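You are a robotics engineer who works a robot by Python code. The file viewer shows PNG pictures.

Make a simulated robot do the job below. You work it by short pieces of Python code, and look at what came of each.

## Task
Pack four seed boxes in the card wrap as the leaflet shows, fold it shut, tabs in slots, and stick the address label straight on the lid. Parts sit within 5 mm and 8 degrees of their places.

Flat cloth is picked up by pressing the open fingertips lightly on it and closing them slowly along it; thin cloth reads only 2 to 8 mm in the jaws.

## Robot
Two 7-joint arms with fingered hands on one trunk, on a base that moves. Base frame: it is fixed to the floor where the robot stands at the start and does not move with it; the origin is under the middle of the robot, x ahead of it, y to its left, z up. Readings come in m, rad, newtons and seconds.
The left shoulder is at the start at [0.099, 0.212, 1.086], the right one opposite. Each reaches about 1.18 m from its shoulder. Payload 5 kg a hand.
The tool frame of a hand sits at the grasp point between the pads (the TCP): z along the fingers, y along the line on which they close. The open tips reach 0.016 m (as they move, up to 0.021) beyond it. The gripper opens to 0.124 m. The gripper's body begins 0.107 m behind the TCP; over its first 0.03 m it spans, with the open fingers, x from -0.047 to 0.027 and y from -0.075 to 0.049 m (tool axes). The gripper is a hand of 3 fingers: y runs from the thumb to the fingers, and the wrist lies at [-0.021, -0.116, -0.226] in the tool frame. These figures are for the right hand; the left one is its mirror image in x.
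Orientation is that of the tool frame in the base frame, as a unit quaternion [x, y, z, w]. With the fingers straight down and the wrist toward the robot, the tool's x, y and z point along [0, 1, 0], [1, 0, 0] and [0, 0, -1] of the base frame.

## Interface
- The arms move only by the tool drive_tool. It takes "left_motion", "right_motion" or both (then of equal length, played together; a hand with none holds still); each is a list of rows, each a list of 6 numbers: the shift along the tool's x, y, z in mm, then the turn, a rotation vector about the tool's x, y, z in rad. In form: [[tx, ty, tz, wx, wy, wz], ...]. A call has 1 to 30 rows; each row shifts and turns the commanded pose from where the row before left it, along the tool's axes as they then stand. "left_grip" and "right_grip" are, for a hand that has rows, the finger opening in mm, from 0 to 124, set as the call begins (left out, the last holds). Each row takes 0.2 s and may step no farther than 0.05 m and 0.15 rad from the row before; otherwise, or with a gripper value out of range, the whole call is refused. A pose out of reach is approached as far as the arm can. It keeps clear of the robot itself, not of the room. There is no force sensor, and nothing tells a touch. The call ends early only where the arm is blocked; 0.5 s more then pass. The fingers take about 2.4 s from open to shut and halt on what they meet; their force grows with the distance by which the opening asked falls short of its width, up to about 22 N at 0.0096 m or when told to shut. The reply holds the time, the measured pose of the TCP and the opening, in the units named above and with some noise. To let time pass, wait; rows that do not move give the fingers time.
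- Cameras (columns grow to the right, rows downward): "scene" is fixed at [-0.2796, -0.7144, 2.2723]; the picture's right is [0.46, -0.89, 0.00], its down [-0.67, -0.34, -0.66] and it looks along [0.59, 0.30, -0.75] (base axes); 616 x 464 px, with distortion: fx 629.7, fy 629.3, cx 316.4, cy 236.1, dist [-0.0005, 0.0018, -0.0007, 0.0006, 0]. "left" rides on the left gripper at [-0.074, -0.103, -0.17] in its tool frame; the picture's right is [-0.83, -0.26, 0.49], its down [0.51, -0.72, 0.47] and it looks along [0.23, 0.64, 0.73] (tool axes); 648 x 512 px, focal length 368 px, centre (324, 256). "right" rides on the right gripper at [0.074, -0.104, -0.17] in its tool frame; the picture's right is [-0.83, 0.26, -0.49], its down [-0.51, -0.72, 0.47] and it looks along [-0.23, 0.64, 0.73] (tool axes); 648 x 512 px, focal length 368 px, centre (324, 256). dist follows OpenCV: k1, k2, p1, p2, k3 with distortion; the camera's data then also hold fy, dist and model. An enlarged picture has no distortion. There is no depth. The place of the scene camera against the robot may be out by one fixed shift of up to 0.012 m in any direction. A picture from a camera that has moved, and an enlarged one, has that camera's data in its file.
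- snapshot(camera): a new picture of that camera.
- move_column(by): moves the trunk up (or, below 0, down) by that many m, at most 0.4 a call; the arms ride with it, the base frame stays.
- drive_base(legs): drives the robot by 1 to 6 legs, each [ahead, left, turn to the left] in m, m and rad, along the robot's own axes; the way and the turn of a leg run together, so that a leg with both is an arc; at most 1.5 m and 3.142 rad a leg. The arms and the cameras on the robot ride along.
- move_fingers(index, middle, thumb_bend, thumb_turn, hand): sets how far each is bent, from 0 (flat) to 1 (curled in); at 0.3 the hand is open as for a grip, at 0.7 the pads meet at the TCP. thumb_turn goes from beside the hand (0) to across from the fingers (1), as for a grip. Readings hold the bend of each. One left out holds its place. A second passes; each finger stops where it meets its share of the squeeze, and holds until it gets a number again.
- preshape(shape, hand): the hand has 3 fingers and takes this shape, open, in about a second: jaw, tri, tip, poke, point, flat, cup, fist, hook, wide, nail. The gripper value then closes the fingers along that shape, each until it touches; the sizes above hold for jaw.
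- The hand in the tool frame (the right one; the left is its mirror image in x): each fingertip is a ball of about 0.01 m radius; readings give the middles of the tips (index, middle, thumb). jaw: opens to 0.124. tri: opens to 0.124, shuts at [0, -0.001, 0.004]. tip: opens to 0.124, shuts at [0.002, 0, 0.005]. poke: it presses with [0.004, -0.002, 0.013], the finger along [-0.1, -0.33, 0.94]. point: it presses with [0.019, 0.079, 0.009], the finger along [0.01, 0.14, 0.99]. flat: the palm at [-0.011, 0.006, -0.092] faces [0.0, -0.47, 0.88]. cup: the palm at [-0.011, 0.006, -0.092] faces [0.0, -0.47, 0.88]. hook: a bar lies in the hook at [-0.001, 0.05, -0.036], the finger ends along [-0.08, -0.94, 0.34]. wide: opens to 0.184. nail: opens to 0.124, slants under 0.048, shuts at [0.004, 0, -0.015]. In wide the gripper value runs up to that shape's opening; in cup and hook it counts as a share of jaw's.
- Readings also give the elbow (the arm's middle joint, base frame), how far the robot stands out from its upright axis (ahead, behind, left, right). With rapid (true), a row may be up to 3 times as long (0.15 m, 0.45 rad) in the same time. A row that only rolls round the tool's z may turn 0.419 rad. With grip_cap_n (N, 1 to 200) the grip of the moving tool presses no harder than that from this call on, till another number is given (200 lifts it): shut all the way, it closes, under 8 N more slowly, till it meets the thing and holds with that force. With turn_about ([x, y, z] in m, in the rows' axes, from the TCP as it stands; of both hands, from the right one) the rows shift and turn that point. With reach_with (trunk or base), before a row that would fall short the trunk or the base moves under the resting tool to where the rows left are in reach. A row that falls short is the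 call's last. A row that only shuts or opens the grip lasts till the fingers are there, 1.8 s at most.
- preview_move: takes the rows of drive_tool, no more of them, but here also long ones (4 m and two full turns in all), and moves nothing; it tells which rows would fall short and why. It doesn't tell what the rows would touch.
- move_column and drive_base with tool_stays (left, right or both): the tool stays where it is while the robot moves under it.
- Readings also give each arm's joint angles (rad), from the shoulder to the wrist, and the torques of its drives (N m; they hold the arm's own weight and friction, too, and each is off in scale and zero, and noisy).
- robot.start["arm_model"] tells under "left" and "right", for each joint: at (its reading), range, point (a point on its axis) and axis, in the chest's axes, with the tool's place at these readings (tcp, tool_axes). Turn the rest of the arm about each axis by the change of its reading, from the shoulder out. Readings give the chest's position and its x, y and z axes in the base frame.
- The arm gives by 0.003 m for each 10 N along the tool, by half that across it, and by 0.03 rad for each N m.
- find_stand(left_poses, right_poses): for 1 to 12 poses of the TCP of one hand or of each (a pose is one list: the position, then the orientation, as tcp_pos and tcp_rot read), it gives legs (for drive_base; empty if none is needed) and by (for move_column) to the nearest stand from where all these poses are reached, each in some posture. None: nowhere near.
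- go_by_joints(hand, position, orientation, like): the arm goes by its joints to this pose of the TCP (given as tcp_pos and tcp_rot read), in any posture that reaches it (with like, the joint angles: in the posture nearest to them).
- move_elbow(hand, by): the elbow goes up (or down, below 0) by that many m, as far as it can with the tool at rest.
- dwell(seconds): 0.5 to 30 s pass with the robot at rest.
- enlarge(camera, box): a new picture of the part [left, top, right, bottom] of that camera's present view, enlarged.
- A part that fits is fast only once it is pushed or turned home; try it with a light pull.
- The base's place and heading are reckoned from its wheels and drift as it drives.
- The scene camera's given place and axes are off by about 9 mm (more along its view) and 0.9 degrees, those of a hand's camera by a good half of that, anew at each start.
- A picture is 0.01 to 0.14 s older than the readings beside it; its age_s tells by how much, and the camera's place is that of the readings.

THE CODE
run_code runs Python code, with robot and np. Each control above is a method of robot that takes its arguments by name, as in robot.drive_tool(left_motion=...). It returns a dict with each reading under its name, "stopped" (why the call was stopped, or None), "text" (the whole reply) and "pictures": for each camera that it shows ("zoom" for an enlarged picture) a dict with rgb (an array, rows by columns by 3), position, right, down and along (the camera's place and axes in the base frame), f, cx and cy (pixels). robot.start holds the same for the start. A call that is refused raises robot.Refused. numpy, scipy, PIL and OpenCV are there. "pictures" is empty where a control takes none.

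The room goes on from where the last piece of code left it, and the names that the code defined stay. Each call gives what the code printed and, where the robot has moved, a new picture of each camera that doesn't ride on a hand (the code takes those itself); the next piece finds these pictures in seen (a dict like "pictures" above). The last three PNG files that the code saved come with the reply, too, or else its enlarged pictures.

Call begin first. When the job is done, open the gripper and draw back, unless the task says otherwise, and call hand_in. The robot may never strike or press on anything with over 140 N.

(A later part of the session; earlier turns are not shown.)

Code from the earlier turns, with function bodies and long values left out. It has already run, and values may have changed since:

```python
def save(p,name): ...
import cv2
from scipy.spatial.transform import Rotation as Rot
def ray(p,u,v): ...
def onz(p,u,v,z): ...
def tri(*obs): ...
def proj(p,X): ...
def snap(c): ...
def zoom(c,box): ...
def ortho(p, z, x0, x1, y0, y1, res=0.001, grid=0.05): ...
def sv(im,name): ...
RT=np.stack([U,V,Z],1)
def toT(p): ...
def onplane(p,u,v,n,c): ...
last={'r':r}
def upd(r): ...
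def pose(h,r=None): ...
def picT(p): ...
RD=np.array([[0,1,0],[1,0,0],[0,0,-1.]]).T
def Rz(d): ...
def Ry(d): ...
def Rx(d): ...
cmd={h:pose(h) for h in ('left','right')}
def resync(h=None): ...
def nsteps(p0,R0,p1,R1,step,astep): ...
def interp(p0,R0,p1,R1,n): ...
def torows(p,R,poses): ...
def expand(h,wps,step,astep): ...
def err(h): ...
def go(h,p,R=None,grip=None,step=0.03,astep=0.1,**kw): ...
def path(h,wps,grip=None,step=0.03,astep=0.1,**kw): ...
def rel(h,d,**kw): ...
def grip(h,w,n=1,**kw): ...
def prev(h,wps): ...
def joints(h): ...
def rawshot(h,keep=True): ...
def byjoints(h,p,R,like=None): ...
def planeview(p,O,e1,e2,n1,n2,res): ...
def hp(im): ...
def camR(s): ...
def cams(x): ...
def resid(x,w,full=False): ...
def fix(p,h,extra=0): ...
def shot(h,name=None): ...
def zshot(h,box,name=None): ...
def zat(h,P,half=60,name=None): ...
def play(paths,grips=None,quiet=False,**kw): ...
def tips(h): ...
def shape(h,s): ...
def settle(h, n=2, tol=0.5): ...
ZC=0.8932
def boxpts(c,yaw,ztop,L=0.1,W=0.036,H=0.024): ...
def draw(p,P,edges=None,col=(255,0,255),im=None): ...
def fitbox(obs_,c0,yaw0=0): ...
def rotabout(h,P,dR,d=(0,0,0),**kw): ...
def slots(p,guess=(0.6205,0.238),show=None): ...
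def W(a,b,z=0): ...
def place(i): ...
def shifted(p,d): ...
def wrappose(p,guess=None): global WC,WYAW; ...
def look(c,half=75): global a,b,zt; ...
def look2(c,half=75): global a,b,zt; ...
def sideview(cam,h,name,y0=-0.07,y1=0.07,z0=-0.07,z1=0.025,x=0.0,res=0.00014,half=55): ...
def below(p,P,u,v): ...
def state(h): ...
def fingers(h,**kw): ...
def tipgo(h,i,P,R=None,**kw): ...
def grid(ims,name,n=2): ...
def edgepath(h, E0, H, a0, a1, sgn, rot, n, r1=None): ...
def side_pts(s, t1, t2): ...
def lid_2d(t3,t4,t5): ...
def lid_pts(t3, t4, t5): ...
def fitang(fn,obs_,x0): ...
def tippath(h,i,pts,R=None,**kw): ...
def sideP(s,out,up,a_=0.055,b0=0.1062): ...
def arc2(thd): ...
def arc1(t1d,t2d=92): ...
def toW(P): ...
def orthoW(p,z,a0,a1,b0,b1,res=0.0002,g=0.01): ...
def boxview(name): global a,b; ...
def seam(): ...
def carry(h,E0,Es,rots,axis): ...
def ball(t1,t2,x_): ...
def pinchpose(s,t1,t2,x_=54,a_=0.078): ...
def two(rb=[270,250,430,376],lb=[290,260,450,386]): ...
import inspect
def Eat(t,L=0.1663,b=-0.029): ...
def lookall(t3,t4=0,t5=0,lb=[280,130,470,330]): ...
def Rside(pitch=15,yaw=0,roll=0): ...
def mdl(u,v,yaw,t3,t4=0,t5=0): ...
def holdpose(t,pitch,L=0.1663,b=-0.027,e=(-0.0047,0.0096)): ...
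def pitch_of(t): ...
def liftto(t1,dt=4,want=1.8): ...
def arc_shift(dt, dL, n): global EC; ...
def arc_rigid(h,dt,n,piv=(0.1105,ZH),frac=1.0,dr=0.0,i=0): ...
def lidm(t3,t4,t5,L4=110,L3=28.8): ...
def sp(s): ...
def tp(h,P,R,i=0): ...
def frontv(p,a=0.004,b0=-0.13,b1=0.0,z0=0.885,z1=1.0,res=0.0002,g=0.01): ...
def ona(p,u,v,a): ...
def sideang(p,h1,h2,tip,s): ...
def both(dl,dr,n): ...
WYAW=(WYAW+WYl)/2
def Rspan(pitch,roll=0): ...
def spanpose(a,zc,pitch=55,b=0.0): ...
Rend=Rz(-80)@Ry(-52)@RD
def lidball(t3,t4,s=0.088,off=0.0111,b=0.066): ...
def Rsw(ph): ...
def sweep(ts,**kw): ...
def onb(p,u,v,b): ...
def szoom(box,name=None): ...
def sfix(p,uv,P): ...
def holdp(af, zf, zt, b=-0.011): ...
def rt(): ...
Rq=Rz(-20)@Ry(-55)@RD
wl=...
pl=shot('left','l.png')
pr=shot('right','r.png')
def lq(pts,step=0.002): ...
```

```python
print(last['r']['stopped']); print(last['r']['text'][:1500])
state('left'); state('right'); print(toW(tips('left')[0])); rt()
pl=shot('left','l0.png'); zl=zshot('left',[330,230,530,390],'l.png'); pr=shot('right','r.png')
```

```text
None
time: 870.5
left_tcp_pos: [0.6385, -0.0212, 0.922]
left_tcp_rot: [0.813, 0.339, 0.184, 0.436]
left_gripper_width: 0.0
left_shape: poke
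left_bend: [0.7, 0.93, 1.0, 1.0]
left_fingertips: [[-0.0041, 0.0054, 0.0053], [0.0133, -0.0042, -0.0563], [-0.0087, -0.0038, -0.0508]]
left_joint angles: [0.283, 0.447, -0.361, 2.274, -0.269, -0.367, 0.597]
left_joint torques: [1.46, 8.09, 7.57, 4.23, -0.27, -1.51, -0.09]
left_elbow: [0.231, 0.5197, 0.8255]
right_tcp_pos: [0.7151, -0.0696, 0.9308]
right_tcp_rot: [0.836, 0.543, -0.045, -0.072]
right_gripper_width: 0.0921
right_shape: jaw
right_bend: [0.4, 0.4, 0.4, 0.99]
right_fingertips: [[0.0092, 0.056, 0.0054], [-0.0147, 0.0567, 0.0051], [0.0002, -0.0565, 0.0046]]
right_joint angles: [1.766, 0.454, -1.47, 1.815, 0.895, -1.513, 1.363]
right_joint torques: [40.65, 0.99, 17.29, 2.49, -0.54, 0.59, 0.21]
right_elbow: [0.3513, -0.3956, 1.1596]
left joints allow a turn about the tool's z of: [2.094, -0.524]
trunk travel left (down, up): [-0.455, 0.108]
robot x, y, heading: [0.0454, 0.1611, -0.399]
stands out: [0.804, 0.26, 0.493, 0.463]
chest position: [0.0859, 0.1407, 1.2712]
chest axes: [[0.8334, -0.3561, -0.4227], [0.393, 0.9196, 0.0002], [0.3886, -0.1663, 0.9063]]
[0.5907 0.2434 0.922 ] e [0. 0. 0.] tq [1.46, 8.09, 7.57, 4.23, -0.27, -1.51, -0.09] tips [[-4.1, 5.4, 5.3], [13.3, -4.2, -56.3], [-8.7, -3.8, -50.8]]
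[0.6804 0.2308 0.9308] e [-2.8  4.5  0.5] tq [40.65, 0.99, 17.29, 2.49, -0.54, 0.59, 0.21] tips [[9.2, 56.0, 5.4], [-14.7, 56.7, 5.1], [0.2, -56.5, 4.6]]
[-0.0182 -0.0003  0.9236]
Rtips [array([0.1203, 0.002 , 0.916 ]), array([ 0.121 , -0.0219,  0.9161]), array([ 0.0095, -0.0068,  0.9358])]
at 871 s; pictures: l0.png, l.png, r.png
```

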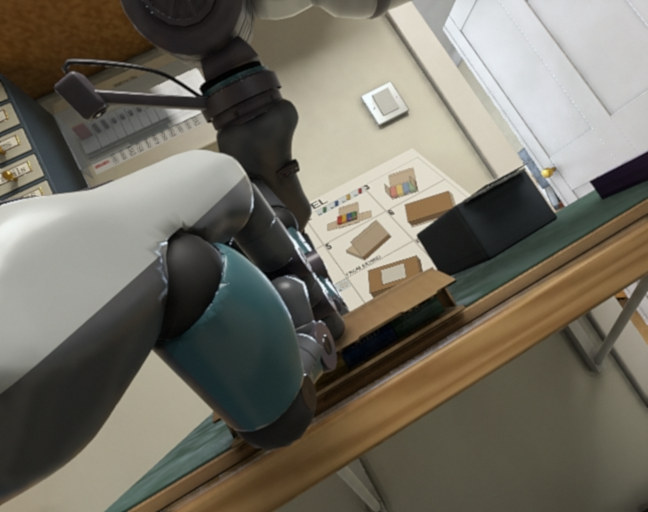

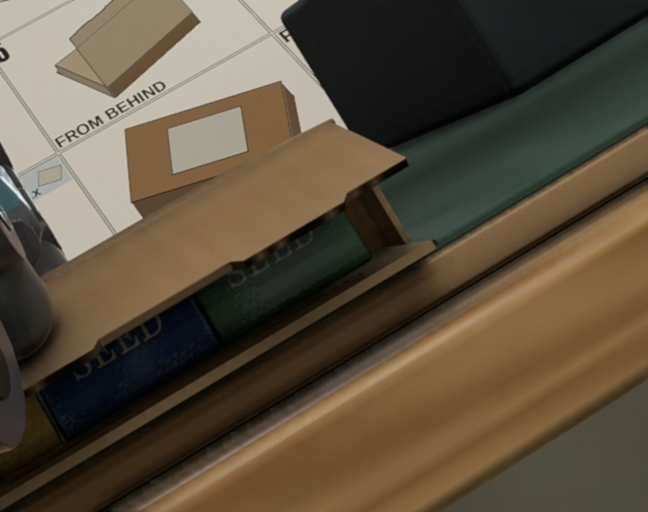

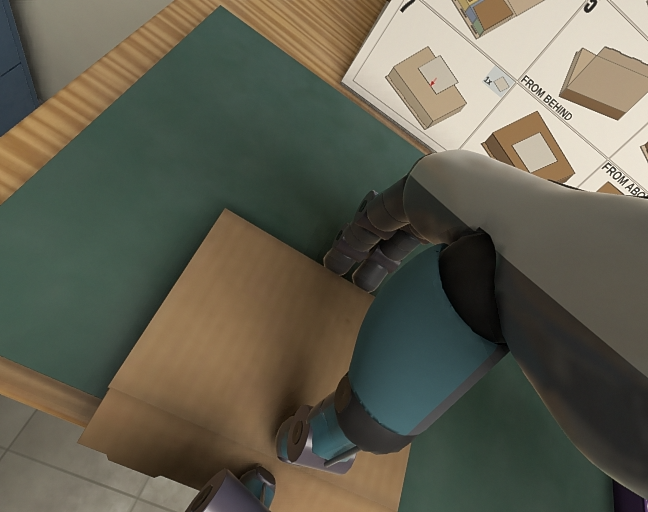

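```python
cmd['left']=(W(-0.016,0.005,0.911)-Rq@np.array([-0.0049,0.0021,0.0038]),Rq); print(err('left'))
za=zshot('right',[170,400,330,512],'a.png'); zb=zshot('left',[415,255,485,325],'b.png'); ps=szoom([225,200,305,275],'s.png')
for dz in (0.004,0.004,0.004):
    p,R=cmd['left']; 
    r=upd(robot.drive_tool(left_motion=torows(p,R,[(p+[0,0,dz],R)]))); cmd['left']=(p+[0,0,dz],R)
    state('left'); print(toW(tips('left')[0])); state('right')
```

```text
(array([-5.2529, -4.9765, 10.5406]), array([-0.3224, -1.4728, -0.3228]))
[0.5929 0.2428 0.9237] e [-3.  -5.6  8.2] tq [5.1, 8.57, 10.03, 7.09, -0.68, -1.4, -0.39] tips [[-5.2, 2.0, 3.5], [13.3, -4.2, -56.3], [-8.7, -3.8, -50.8]]
[-0.0195 -0.0008  0.9234]
[0.6817 0.2309 0.9313] e [-1.5  4.5  1. ] tq [41.06, 0.98, 17.52, 2.52, -0.51, 0.5, 0.19] tips [[9.2, 56.0, 5.4], [-14.7, 56.7, 5.1], [0.2, -56.5, 4.6]]
[0.5936 0.2418 0.9247] e [-2.3 -6.6  5.2] tq [8.74, 8.63, 11.12, 8.34, -0.74, -0.84, -0.09] tips [[-5.1, -1.3, 3.2], [13.3, -4.2, -56.3], [-8.4, -4.9, -49.6]]
[-0.0207 -0.0009  0.9218]
[0.682  0.2308 0.9313] e [-1.1  4.4  1. ] tq [40.92, 0.98, 17.43, 2.31, -0.52, 0.48, 0.17] tips [[9.2, 56.0, 5.4], [-14.7, 56.7, 5.1], [0.2, -56.5, 4.6]]
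[0.5944 0.2424 0.9249] e [-1.5 -6.   1.4] tq [12.03, 6.84, 10.77, 12.82, -0.6, 0.51, 0.17] tips [[-4.6, -3.2, 3.1], [13.3, -4.2, -56.3], [-7.3, -6.5, -48.9]]
[-0.0208  0.0005  0.9205]
[0.6836 0.2302 0.9299] e [ 0.5  3.8 -0.4] tq [41.11, 1.24, 17.61, 2.74, -0.49, 0.54, 0.19] tips [[9.2, 56.0, 5.4], [-14.7, 56.7, 5.1], [0.2, -56.5, 4.6]]
at 873 s; pictures: scene, a.png, b.png, s.png
```

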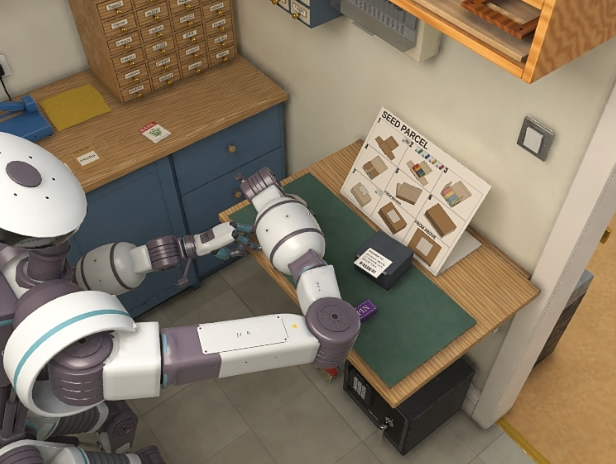

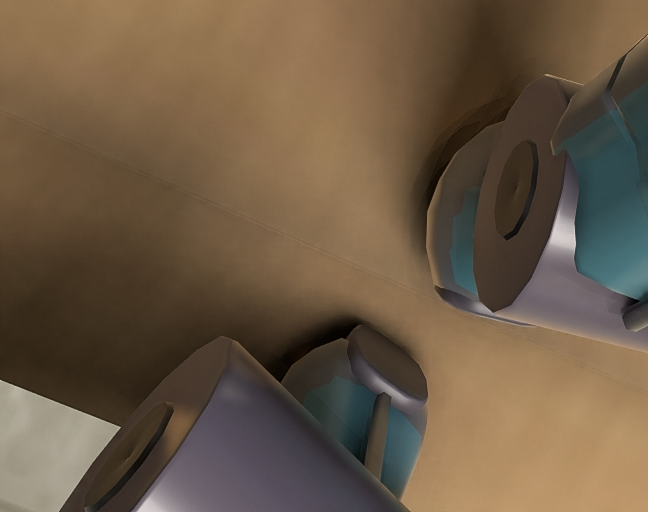

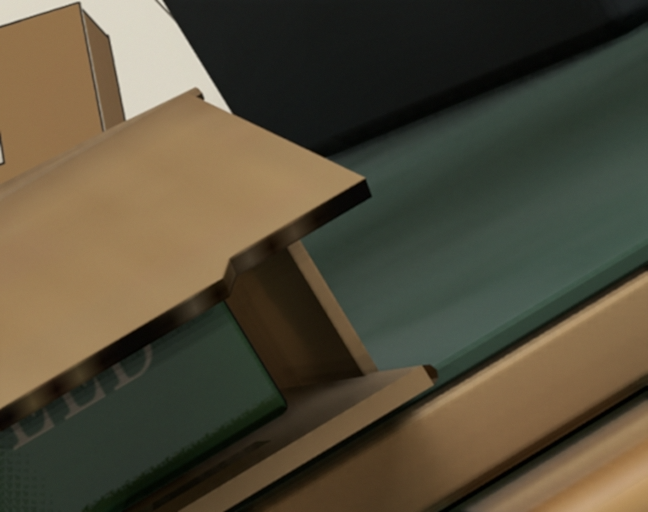

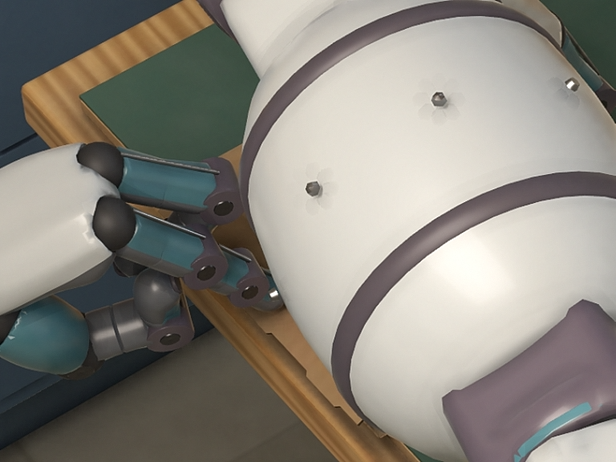

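```python
def prof(p,pts,names,b=-0.0805):
    P=[onb(p,*uv,b) for uv in pts]
    for n,q in zip(names,P): print(n,np.round(q,4))
    return P
P=prof(zb,[(424,366),(371,370),(197,91),(366,178)],['lip','wallfoot','h5','end'])
zb2=zshot('left',[415,255,485,325],'b.png'); za=zshot('right',[50,360,330,512],'a.png'); ps=szoom([235,225,295,270],'s.png')
print(toW(zb['position']))
```

```text
lip [-0.015  -0.0805  0.8929]
wallfoot [-0.0039 -0.0805  0.8931]
h5 [-0.0035 -0.0805  0.9222]
end [-0.0258 -0.0805  0.9099]
[-0.2432  0.0104  0.9305]
at 873 s; pictures: b.png, a.png, s.png
```

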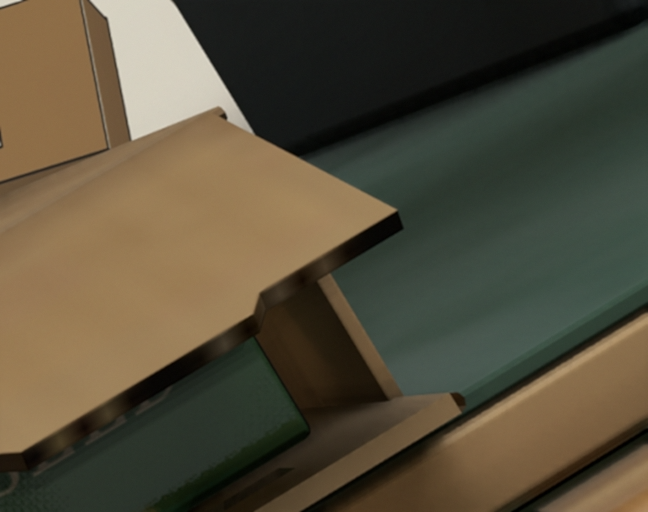

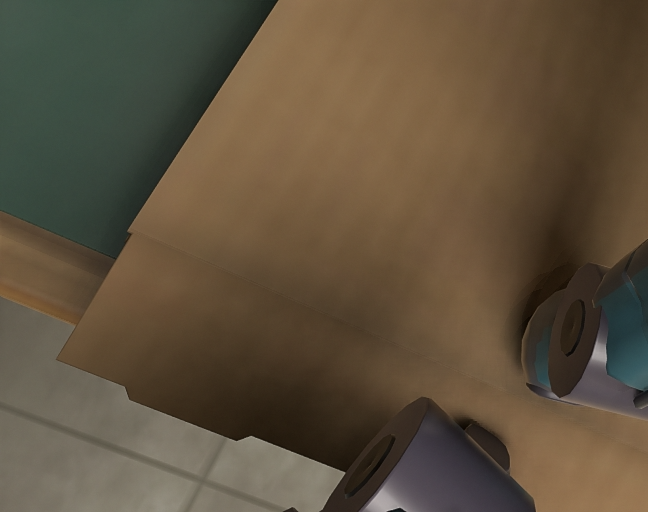

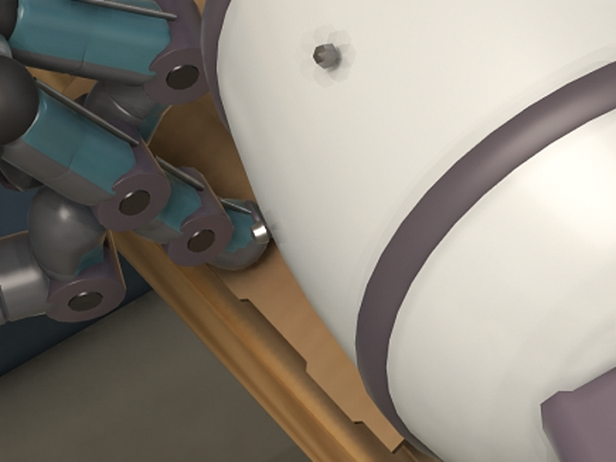

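```python
def raw(h,p1,R1=None,step=0.003,astep=0.05,**kw):
    poses=expand(h,[(p1,R1)],step,astep)
    for i in range(0,len(poses),30):
        r=upd(robot.drive_tool(**{h+'_motion':torows(*cmd[h],poses[i:i+30])},**kw)); cmd[h]=poses[i:i+30][-1]
        extra=[l for l in r['text'].split('\n') if l.split(':')[0] not in r]
        if extra or r['stopped']: print('NOTE',extra,r['stopped']); break
    return r
p,R=cmd['left']
raw('left',p+[-0.003,0,0.008]); state('left')
raw('left',p+[-0.003,0,0.022]); state('left'); tu=np.array(last['r']['left_joint torques'])
raw('left',p+[-0.003,0,0.017]); state('left'); td=np.array(last['r']['left_joint torques'])
am=robot.start['arm_model']['left']; print(str(am)[:900])
zb2=zshot('left',[415,265,505,345],'b.png')
```

```text
[0.5946 0.2436 0.9322] e [ 1.7 -4.8  0.7] tq [16.04, 6.27, 12.96, 14.4, -0.59, 1.57, 0.56] tips [[-4.6, -3.2, 3.1], [13.3, -4.2, -56.3], [-7.3, -6.5, -48.9]]
[0.5914 0.2442 0.9442] e [-1.5 -4.2 -1.3] tq [16.83, 7.04, 11.1, 13.37, -0.63, 1.45, 0.39] tips [[-4.8, 1.9, 3.8], [13.3, -4.2, -56.3], [-8.1, -3.3, -50.2]]
[0.5939 0.2451 0.9398] e [ 0.9 -3.3 -0.7] tq [16.87, 5.48, 12.04, 14.44, -0.68, 1.63, 0.3] tips [[-4.8, 1.9, 3.8], [13.3, -4.2, -56.3], [-8.1, -3.3, -50.2]]
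{'at': [2.34223, 0.40038, -0.96639, 1.77325, 1.15296, -2.0101, 1.13603], 'range': [[-1.15192, 2.96706], [-0.40143, 2.56563], [-2.56563, 2.56563], [0.03491, 2.51327], [-2.86234, 2.86234], [-2.00713, 2.00713], [-3.00197, 3.00197]], 'point': [[0.02, 0.1279, 0.0], [0.02, 0.2117, 0.0], [0.1147, 0.2677, 0.0921], [0.3298, 0.3709, 0.3298], [0.3101, 0.2632, 0.4261], [0.2213, 0.0168, 0.5729], [0.2739, 0.0168, 0.5569]], 'axis': [[0.0, -1.0, 0.0], [-0.6972, 0.0, 0.7169], [-0.6602, -0.3897, -0.6421], [0.7325, -0.5234, -0.4354], [0.2957, 0.8207, -0.4889], [-0.2632, -0.422, -0.8675], [-0.9569, -0.0003, 0.2905]], 'slides': [False, False, False, False, False, False, False], 'tcp': [0.4477, -0.0045, 0.459], 'tool_axes': [[-0.0005, 1.0, -0.0007], [0.8078, 0.0009, 0.5894], [0.5894, -0.0003, -0.8078]]}
at 876 s; pictures: scene, b.png
```

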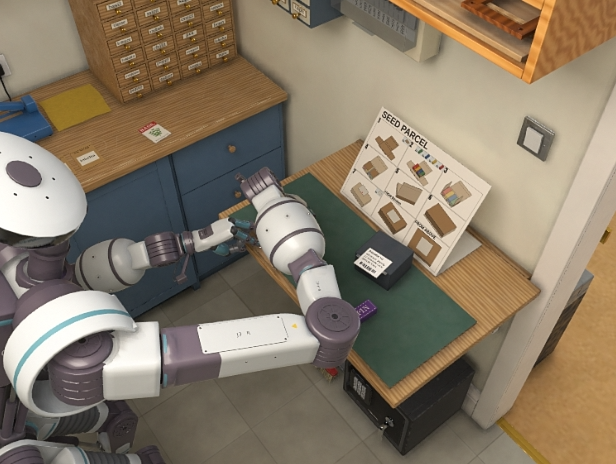

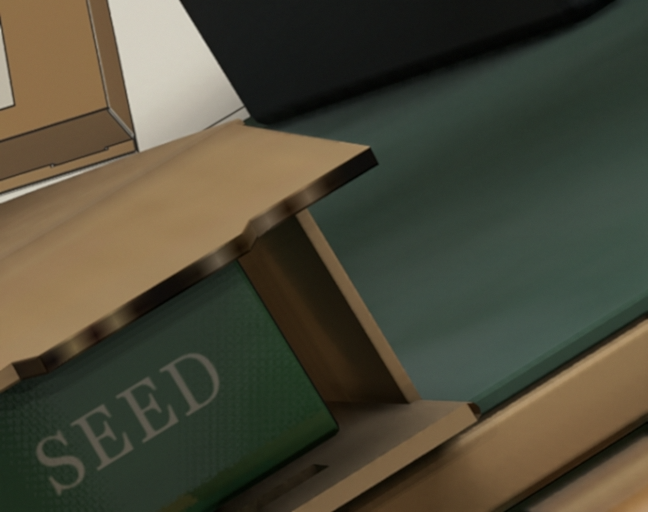

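```python
def jac(h,r=None):
    r=r or last['r']; am=robot.start['arm_model'][h]; q=np.array(r[h+'_joint angles'])-np.array(am['at'])
    Rm=np.eye(3); t=np.zeros(3); A=[];Pp=[]
    for a_,p_,dq in zip(am['axis'],am['point'],q):
        a_=Rm@np.array(a_); p_=Rm@np.array(p_)+t; A.append(a_); Pp.append(p_)
        dR=Rot.from_rotvec(a_*dq).as_matrix(); Rm=dR@Rm; t=dR@(t-p_)+p_
    tcp=Rm@np.array(am['tcp'])+t
    C=np.array(r['chest axes']).T; M=RT.T@C
    return np.array([M@np.cross(a_,tcp-p_) for a_,p_ in zip(A,Pp)]), np.array([M@a_ for a_ in A]), M@tcp+RT.T@np.array(r['chest position'])
Jv,Jw,tc=jac('left'); print(tc,pose('left')[0]); print(np.round(Jv,2))
base=(tu+td)/2
sig=np.array([1.5,1.5,1.2,1.2,0.2,0.25,0.2])
def force(h,tq,base,J=None):
    Jv=jac(h)[0] if J is None else J
    d=-(np.array(tq)-base); F=np.linalg.lstsq(Jv/sig[:,None],d/sig,rcond=None)[0]; return np.round(F,1),np.round(d-Jv@F,1)
for tq in ([1.46,8.09,7.57,4.23,-0.27,-1.51,-0.09],[5.1,8.57,10.03,7.09,-0.68,-1.4,-0.39],[8.74,8.63,11.12,8.34,-0.74,-0.84,-0.09],[12.03,6.84,10.77,12.82,-0.6,0.51,0.17]):
    print(force('left',tq,base))
P=prof(zb2,[(468,402),(415,400),(238,121),(370,146)],['lip','wallfoot','h5','end'])
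```

```text
[0.5933 0.2435 0.94  ] [0.5939 0.2451 0.9398]
[[ 0.32  0.01  0.55]
 [-0.02  0.25 -0.14]
 [ 0.26  0.53  0.24]
 [-0.22 -0.17  0.62]
 [-0.06 -0.11 -0.04]
 [-0.03 -0.14  0.21]
 [-0.02 -0.04  0.02]]
(array([10.7, -4.9, 15.1]), array([ 3.6,  1.8,  0.3,  1.8,  0.3, -0.4,  0.1]))
(array([11. , -8.6, 11.4]), array([ 2. ,  1.7,  0.5,  0.7,  0.2, -0.2,  0.3]))
(array([ 6.9, -6.7,  8.8]), array([ 1.1,  0.7,  0.1,  0.5,  0.1, -0.1,  0.1]))
(array([ 7.7, -4.2,  3.4]), array([ 0.5,  1.1,  0.2, -0.1,  0.1, -0. ,  0.1]))
lip [-0.012  -0.0805  0.8915]
wallfoot [-0.0005 -0.0805  0.8914]
h5 [ 0.0006 -0.0805  0.9242]
end [-0.0245 -0.0805  0.9189]
at 876 s; pictures: none, as the robot has not moved
```

```python
TL=np.array([-0.0046,0.001,0.0038])
def lq(pts,step=0.002,b=0.004):
    for a,z_ in pts: raw('left',W(a,b,z_)-Rq@TL,Rq,step=step)
    print('Ltip',np.round(toW(tips('left')[0]),4),np.round(np.array(last['r']['left_fingertips'][0])*1000,1),'e',np.round(err('left')[0],1),'Fz~%.1f'%((1.55-last['r']['left_joint torques'][5])/0.21)); rt()
lq([(-0.029,0.938),(-0.029,0.927),(-0.028,0.919)])
zb2=zshot('left',[415,245,505,335],'b0.png')
lq([(-0.025,0.9145)])
zb2=zshot('left',[415,245,505,335],'b.png'); za=zshot('right',[50,360,330,512],'a.png')
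```

```text
Ltip [-0.0282  0.0004  0.9215] [-4.2  2.1  3.3] e [-0.5 -3.9  1.2] Fz~2.8
Rtips [array([0.1235, 0.0015, 0.9146]), array([ 0.1242, -0.0224,  0.9147]), array([ 0.0116, -0.0076,  0.9348])]
Ltip [-0.027  -0.0011  0.9178] [-4.6  1.2  3.8] e [-2.1 -5.   3.1] Fz~5.0
Rtips [array([0.1229, 0.0016, 0.9151]), array([ 0.1236, -0.0223,  0.9152]), array([ 0.011 , -0.0075,  0.9353])]
at 881 s; pictures: scene, b0.png, b.png, a.png
```

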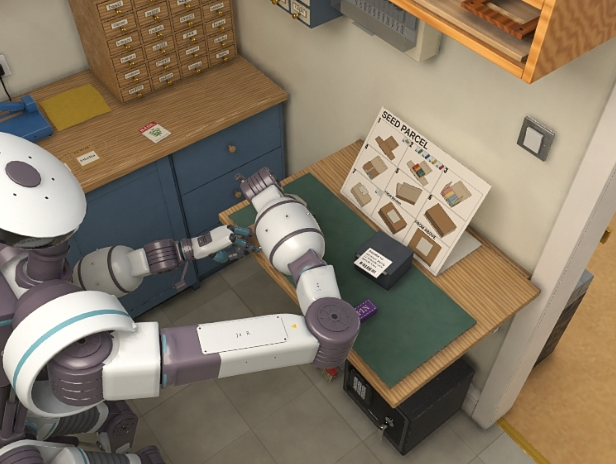

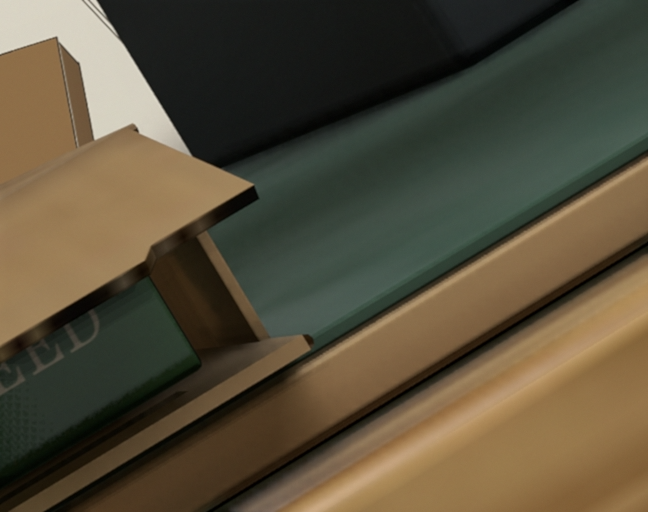

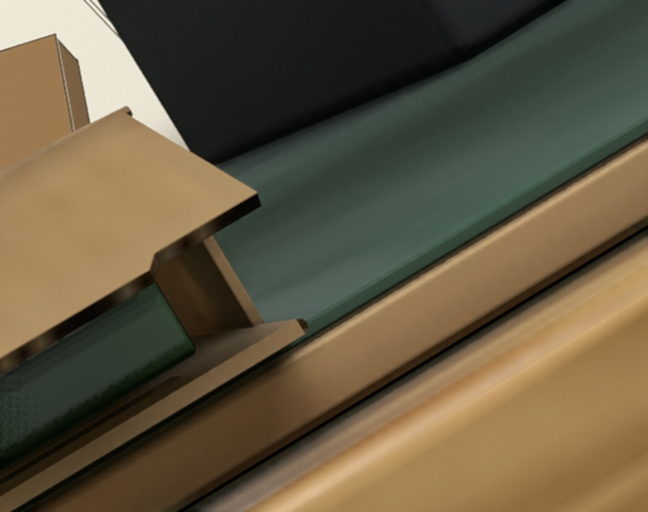

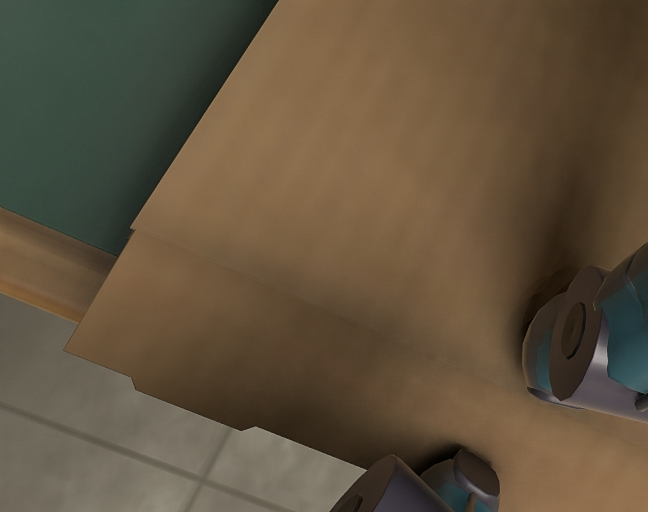

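```python
def flapinfo(p,lip,h5,end):
    L=onb(p,*lip,-0.0805); H=onb(p,*h5,-0.0815); E=onb(p,*end,-0.080)
    print('lip',np.round(L,4),'h5 rel',np.round(H-L+[-0.0085,0,ZC],4),'end rel',np.round(E-L+[-0.0085,0,ZC],4),'angle from drop %.0f'%np.degrees(np.arcsin(min(1,(H[2]-E[2])/0.0272))))
flapinfo(zb2,(298,320),(125,108),(257,192))
lq([(-0.0225,0.9115)])
lq([(-0.019,0.909)])
zb2=zshot('left',[415,235,505,325],'b.png'); za=zshot('right',[50,360,330,512],'a.png')
```

```text
lip [-0.0119 -0.0805  0.8919] h5 rel [ 0.0063 -0.001   0.9232] end rel [-0.0195  0.0005  0.9089] angle from drop 32
Ltip [-0.0235 -0.0012  0.9157] [-4.5  2.3  4.5] e [-2.2 -4.9  3.4] Fz~5.5
Rtips [array([0.1229, 0.0015, 0.9151]), array([ 0.1236, -0.0224,  0.9152]), array([ 0.011 , -0.0076,  0.9353])]
Ltip [-0.0226 -0.0005  0.9087] [-5.1 -2.2  2.8] e [-0.9 -4.9  1.7] Fz~2.9
Rtips [array([0.1236, 0.0016, 0.9148]), array([ 0.1243, -0.0223,  0.9149]), array([ 0.0117, -0.0076,  0.935 ])]
at 883 s; pictures: scene, b.png, a.png
```

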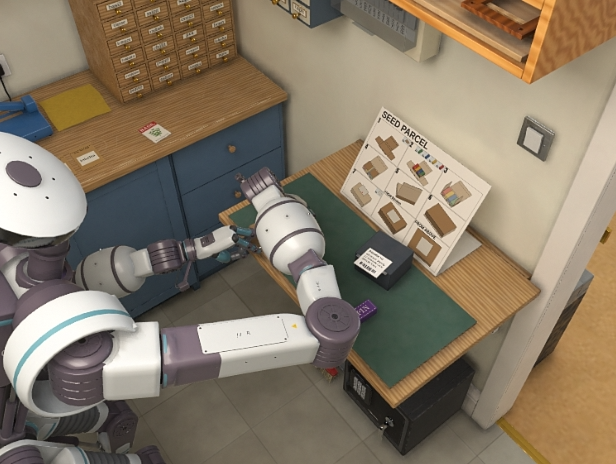

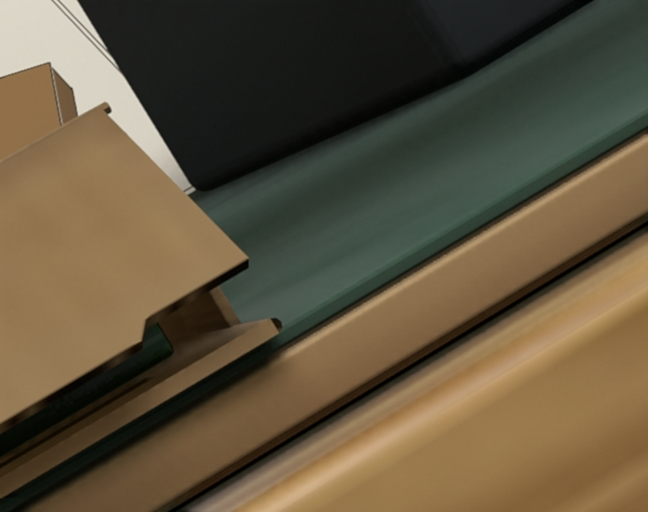

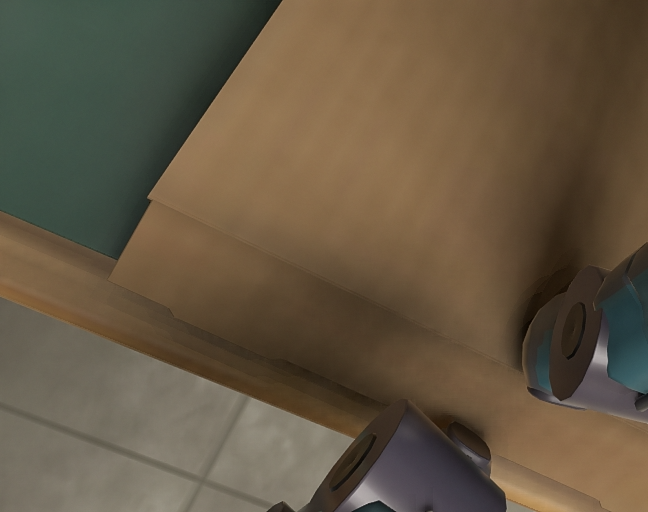

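```python
flapinfo(zb2,(272,319),(102,103),(247,258))
pr=shot('right','r.png'); zc=zshot('right',[210,180,400,330],'c.png')
pl=shot('left','l.png')
```

```text
lip [-0.0081 -0.0805  0.8912] h5 rel [ 0.0042 -0.001   0.9235] end rel [-0.013   0.0005  0.9008] angle from drop 56
at 883 s; pictures: r.png, c.png, l.png
```

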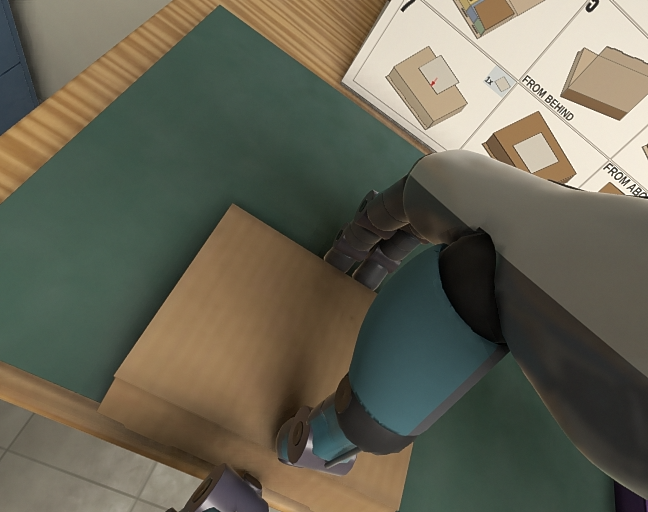

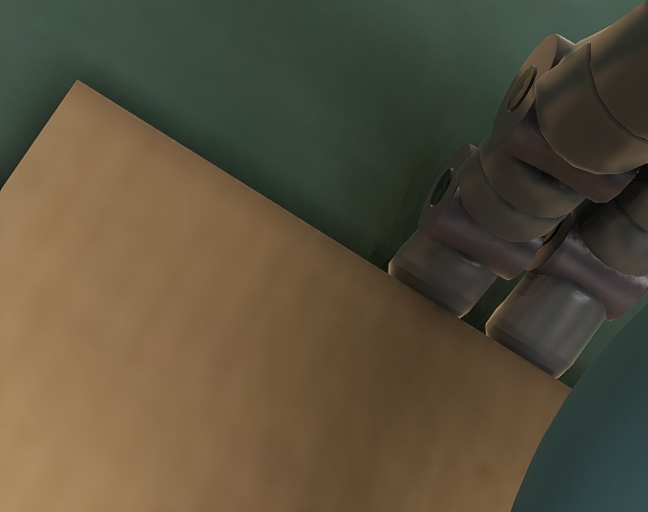

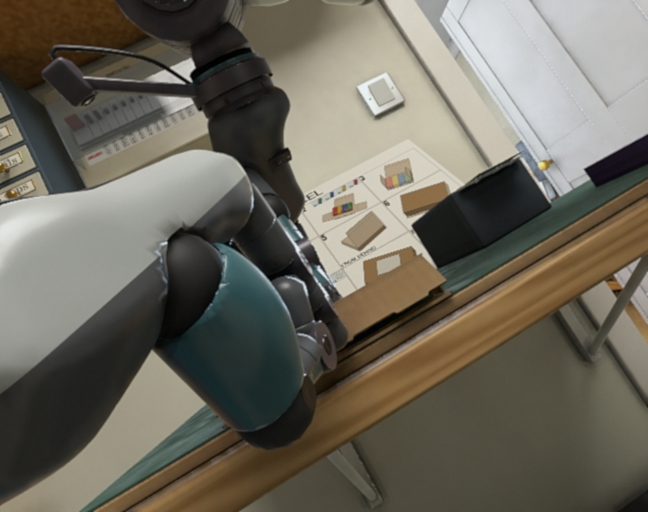

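```python
lq([(-0.0145,0.910)],step=0.0015,b=0.002)
lq([(-0.0105,0.911)],step=0.0015,b=0.001)
state('right')
zb2=zshot('left',[400,235,490,325],'b.png'); za=zshot('right',[50,360,330,512],'a.png')
```

```text
Ltip [-0.0171 -0.0019  0.9093] [-5.3 -0.1  2.9] e [-1.  -3.7 -0.4] Fz~1.8
Rtips [array([0.1246, 0.0017, 0.9161]), array([ 0.1246, -0.0218,  0.915 ]), array([ 0.0115, -0.0067,  0.935 ])]
Ltip [-0.012  -0.0033  0.9097] [-4.5 -0.8  4.8] e [-1.4 -4.5  0.7] Fz~-0.1
Rtips [array([0.123 , 0.0012, 0.9156]), array([ 0.1232, -0.0232,  0.9155]), array([ 0.0113, -0.0071,  0.9347])]
[0.6833 0.2306 0.9296] e [ 0.2  4.3 -0.7] tq [39.37, -0.96, 16.55, 5.2, 0.89, 0.45, 0.09] tips [[8.7, 55.6, 4.8], [-15.7, 55.9, 4.8], [0.0, -57.7, 4.6]]
at 885 s; pictures: scene, b.png, a.png
```

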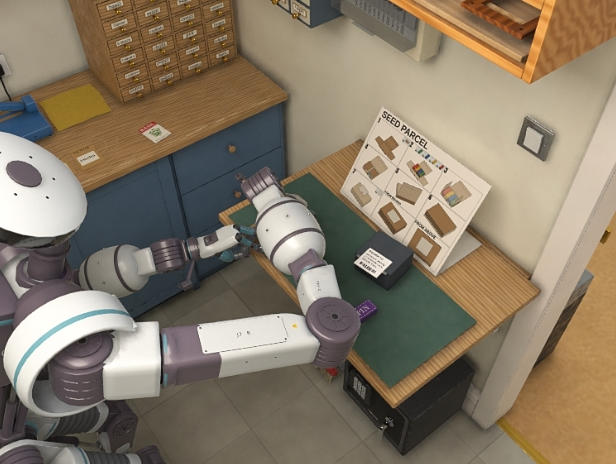

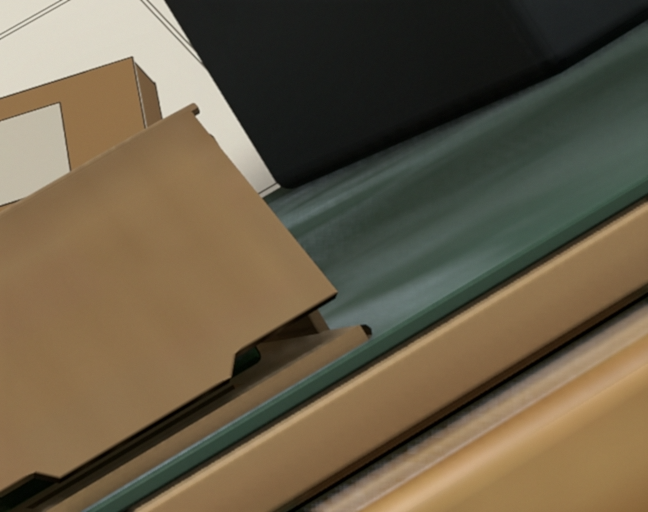

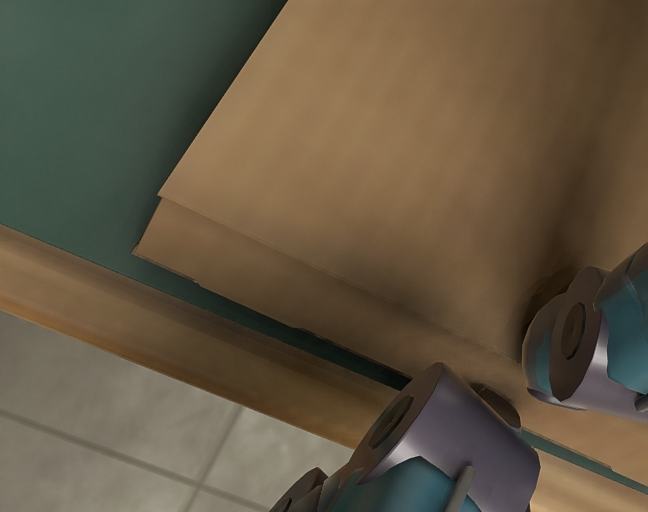

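```python
flapinfo(zb2,(362,325),(193,103),(336,293))
lq([(-0.006,0.911)],step=0.0015,b=0.001)
state('right')
zb2=zshot('left',[385,245,475,335],'b0.png')
lq([(-0.002,0.911)],step=0.0015,b=0.001)
state('right')
zb2=zshot('left',[385,245,475,335],'b.png'); za=zshot('right',[50,360,330,512],'a.png')
```

```text
lip [-0.0027 -0.0805  0.8903] h5 rel [ 0.0028 -0.001   0.9235] end rel [-0.0082  0.0005  0.8976] angle from drop 72
Ltip [-0.0067 -0.0033  0.9089] [-4.5 -0.8  4.8] e [-0.5 -4.4 -0.1] Fz~-0.7
Rtips [array([0.1232, 0.0013, 0.9158]), array([ 0.1234, -0.0225,  0.9151]), array([ 0.0115, -0.007 ,  0.9349])]
[0.6835 0.2307 0.9298] e [ 0.4  4.3 -0.5] tq [38.57, -0.43, 16.32, 5.54, 0.95, 0.44, 0.13] tips [[8.7, 55.6, 4.8], [-15.1, 56.0, 5.4], [0.0, -57.7, 4.6]]
Ltip [-0.0031 -0.0029  0.9085] [-4.5 -0.8  4.8] e [-0.8 -4.1 -0.5] Fz~-0.1
Rtips [array([ 0.1274, -0.0005,  0.9168]), array([ 0.1267, -0.0253,  0.9155]), array([ 0.014 , -0.0084,  0.9351])]
[0.6861 0.2295 0.9302] e [ 2.9  3.1 -0.1] tq [37.97, -1.18, 16.03, 6.54, 1.5, 0.48, 0.13] tips [[8.2, 57.2, 4.1], [-16.6, 56.7, 5.5], [0.0, -57.7, 4.6]]
at 888 s; pictures: scene, b0.png, b.png, a.png
```

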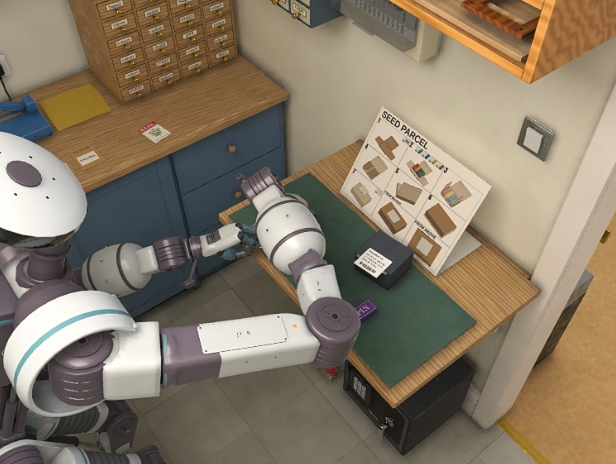

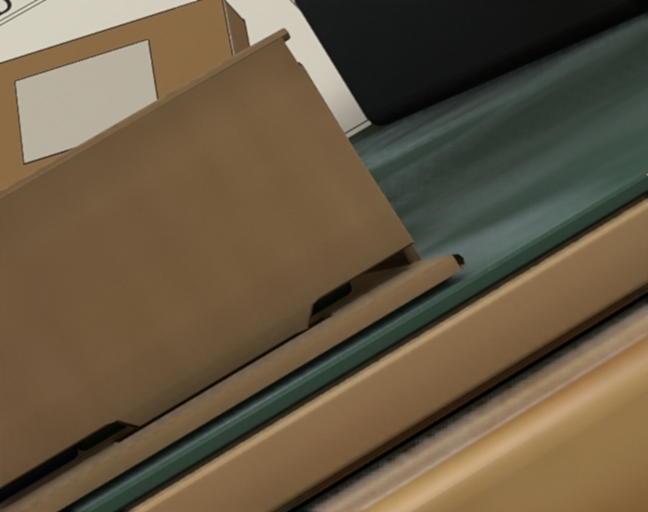

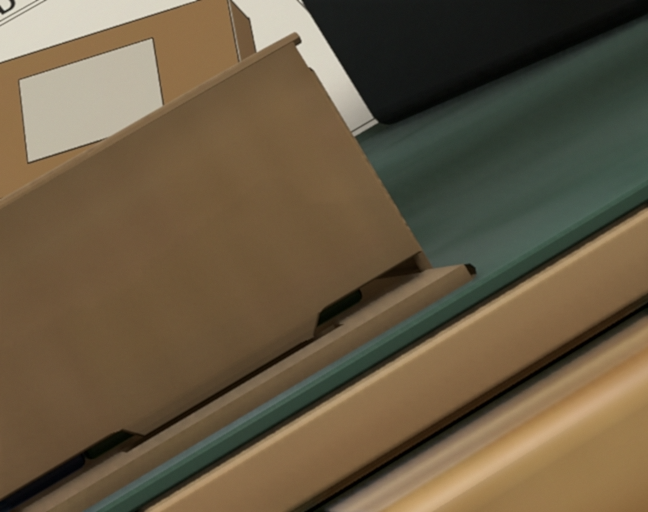

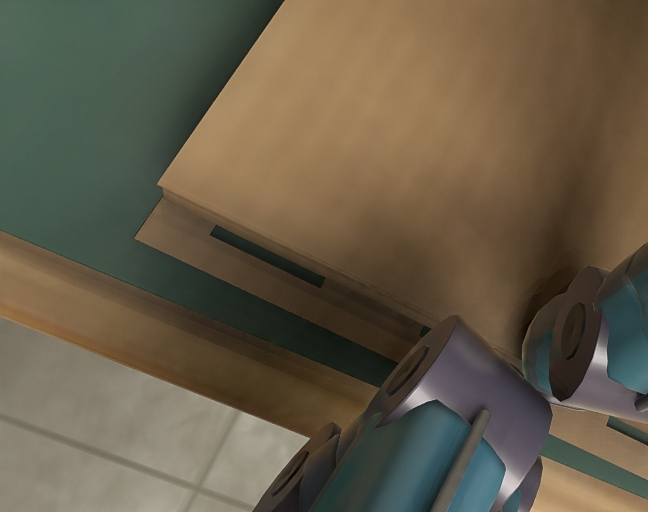

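```python
lq([(-0.0045,0.911)],step=0.001,b=0.001)
zb2=zshot('left',[385,245,475,335],'b0.png')
def thumbdown(dz,n=4,da=0.0):
    p,R=cmd['right']; T=np.array(last['r']['right_fingertips']); F=p+R@(T[0]+T[1])/2; Th=p+R@T[2]
    ang=np.degrees(dz/np.linalg.norm((Th-F)[:2]))
    dR=Rz(WYAW)@Ry(-ang)@Rz(-WYAW); p1=F+dR@(p-F); Th1=F+dR@(Th-F)
    p1=p1+np.array([Th[0]-Th1[0]+da,0,0])*0.5
    raw('right',p1,dR@R,step=0.001,astep=0.008); state('right'); rt()
thumbdown(0.004)
lq([(-0.0045,0.9095)],step=0.001,b=0.001)
zb2=zshot('left',[385,245,475,335],'b.png'); za=zshot('right',[70,370,270,512],'a.png')
```

```text
Ltip [-0.004  -0.0029  0.9099] [-3.3  2.6  4.3] e [-1.1 -4.7 -2.2] Fz~0.4
Rtips [array([ 0.126 , -0.0012,  0.9165]), array([ 0.1268, -0.0237,  0.9158]), array([ 0.0141, -0.0083,  0.9353])]
[0.6842 0.2304 0.9285] e [1.2 4.  0.1] tq [38.47, -0.99, 16.03, 5.5, 0.91, 0.39, 0.12] tips [[9.3, 54.8, 5.5], [-14.7, 55.1, 5.0], [0.8, -58.0, 3.0]]
Rtips [array([0.1234, 0.0013, 0.9155]), array([ 0.1236, -0.0227,  0.916 ]), array([ 0.012 , -0.0064,  0.9335])]
Ltip [-0.0083 -0.0027  0.9067] [-5.6 -4.   0.6] e [ 1.7 -4.6 -0.6] Fz~-0.1
Rtips [array([0.1194, 0.0004, 0.916 ]), array([ 0.1207, -0.0241,  0.9162]), array([ 0.0095, -0.0083,  0.9326])]
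at 892 s; pictures: scene, b0.png, b.png, a.png
```

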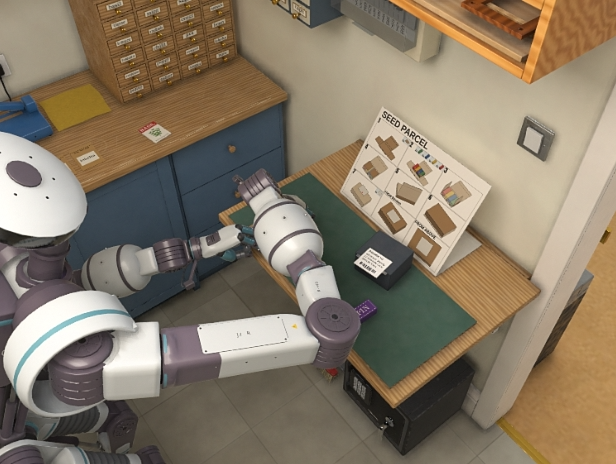

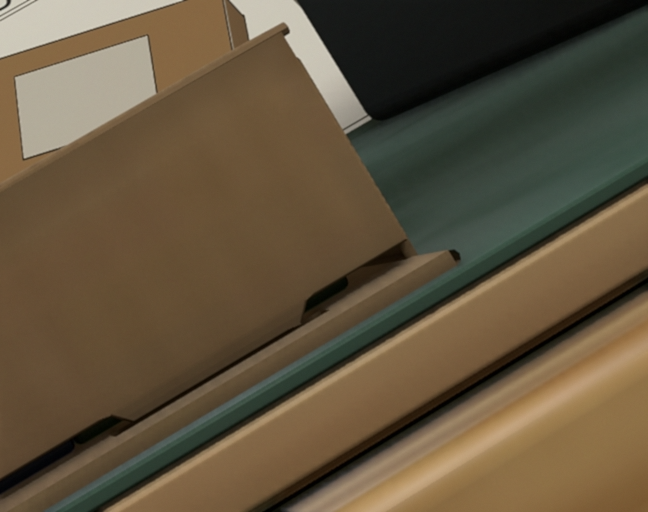

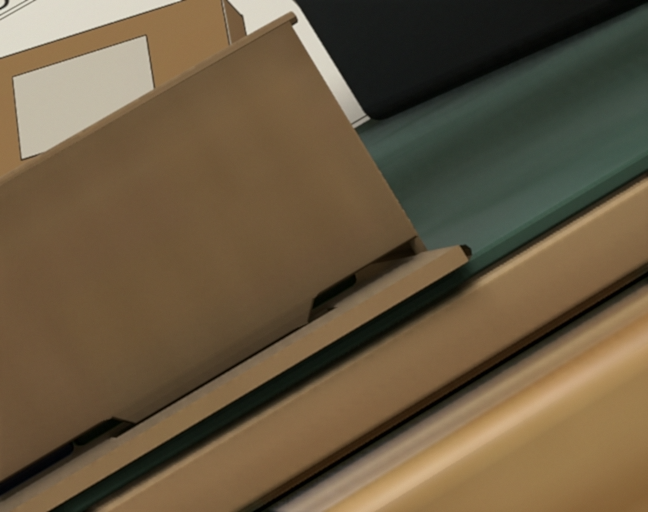

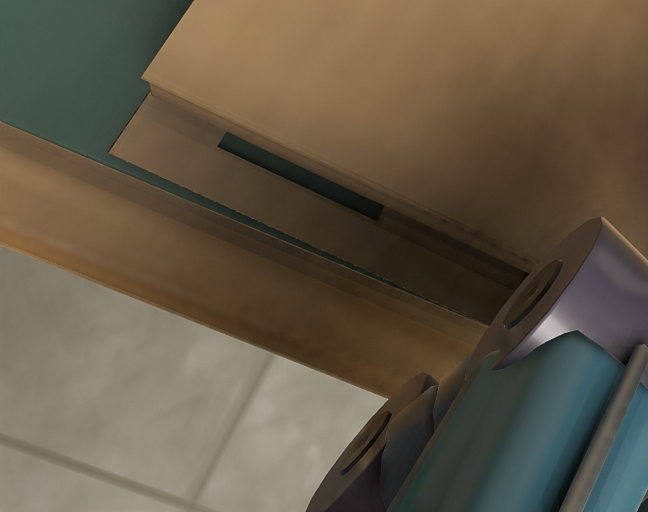

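```python
raw('right',cmd['right'][0]+[0.0015,0,-0.002],step=0.001); state('right'); rt()
ims=[]
for a in (-0.0065,-0.0085,-0.0105):
    lq([(a,0.9095)],step=0.001,b=0.001)
    zb2=zshot('left',[395,270,465,325]); za=zshot('right',[90,385,210,480]); ims+=[zb2['rgb'],za['rgb']]
state('right')
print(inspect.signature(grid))
def mosaic(ims,name,cols=2,scale=0.75):
    ims=[cv2.resize(np.asarray(i).astype(np.uint8),(int(648*scale),int(512*scale)),interpolation=cv2.INTER_AREA) for i in ims]
    while len(ims)%cols: ims.append(np.zeros_like(ims[0]))
    sv(np.vstack([np.hstack(ims[i:i+cols]) for i in range(0,len(ims),cols)]),name)
mosaic(ims,'m.png')
```

```text
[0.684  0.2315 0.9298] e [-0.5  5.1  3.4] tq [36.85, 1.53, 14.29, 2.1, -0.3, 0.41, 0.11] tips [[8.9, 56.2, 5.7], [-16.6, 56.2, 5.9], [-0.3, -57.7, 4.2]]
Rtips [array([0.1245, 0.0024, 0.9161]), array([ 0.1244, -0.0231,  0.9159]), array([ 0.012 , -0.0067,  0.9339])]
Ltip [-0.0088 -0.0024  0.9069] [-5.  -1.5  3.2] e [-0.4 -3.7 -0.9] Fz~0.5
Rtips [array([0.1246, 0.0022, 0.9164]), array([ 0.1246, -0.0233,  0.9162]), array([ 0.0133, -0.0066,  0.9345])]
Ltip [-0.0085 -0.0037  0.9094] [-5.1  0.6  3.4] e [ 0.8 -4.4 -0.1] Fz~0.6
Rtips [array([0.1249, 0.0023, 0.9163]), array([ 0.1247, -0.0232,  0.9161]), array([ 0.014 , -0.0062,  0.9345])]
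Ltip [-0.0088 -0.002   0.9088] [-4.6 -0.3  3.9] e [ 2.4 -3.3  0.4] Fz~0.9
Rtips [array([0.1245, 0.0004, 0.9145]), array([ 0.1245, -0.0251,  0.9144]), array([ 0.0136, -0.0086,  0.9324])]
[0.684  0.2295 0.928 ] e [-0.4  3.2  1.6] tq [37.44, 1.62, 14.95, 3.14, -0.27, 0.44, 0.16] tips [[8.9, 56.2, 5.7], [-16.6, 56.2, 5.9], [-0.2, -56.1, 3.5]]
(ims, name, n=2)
at 896 s; pictures: scene, m.png
```

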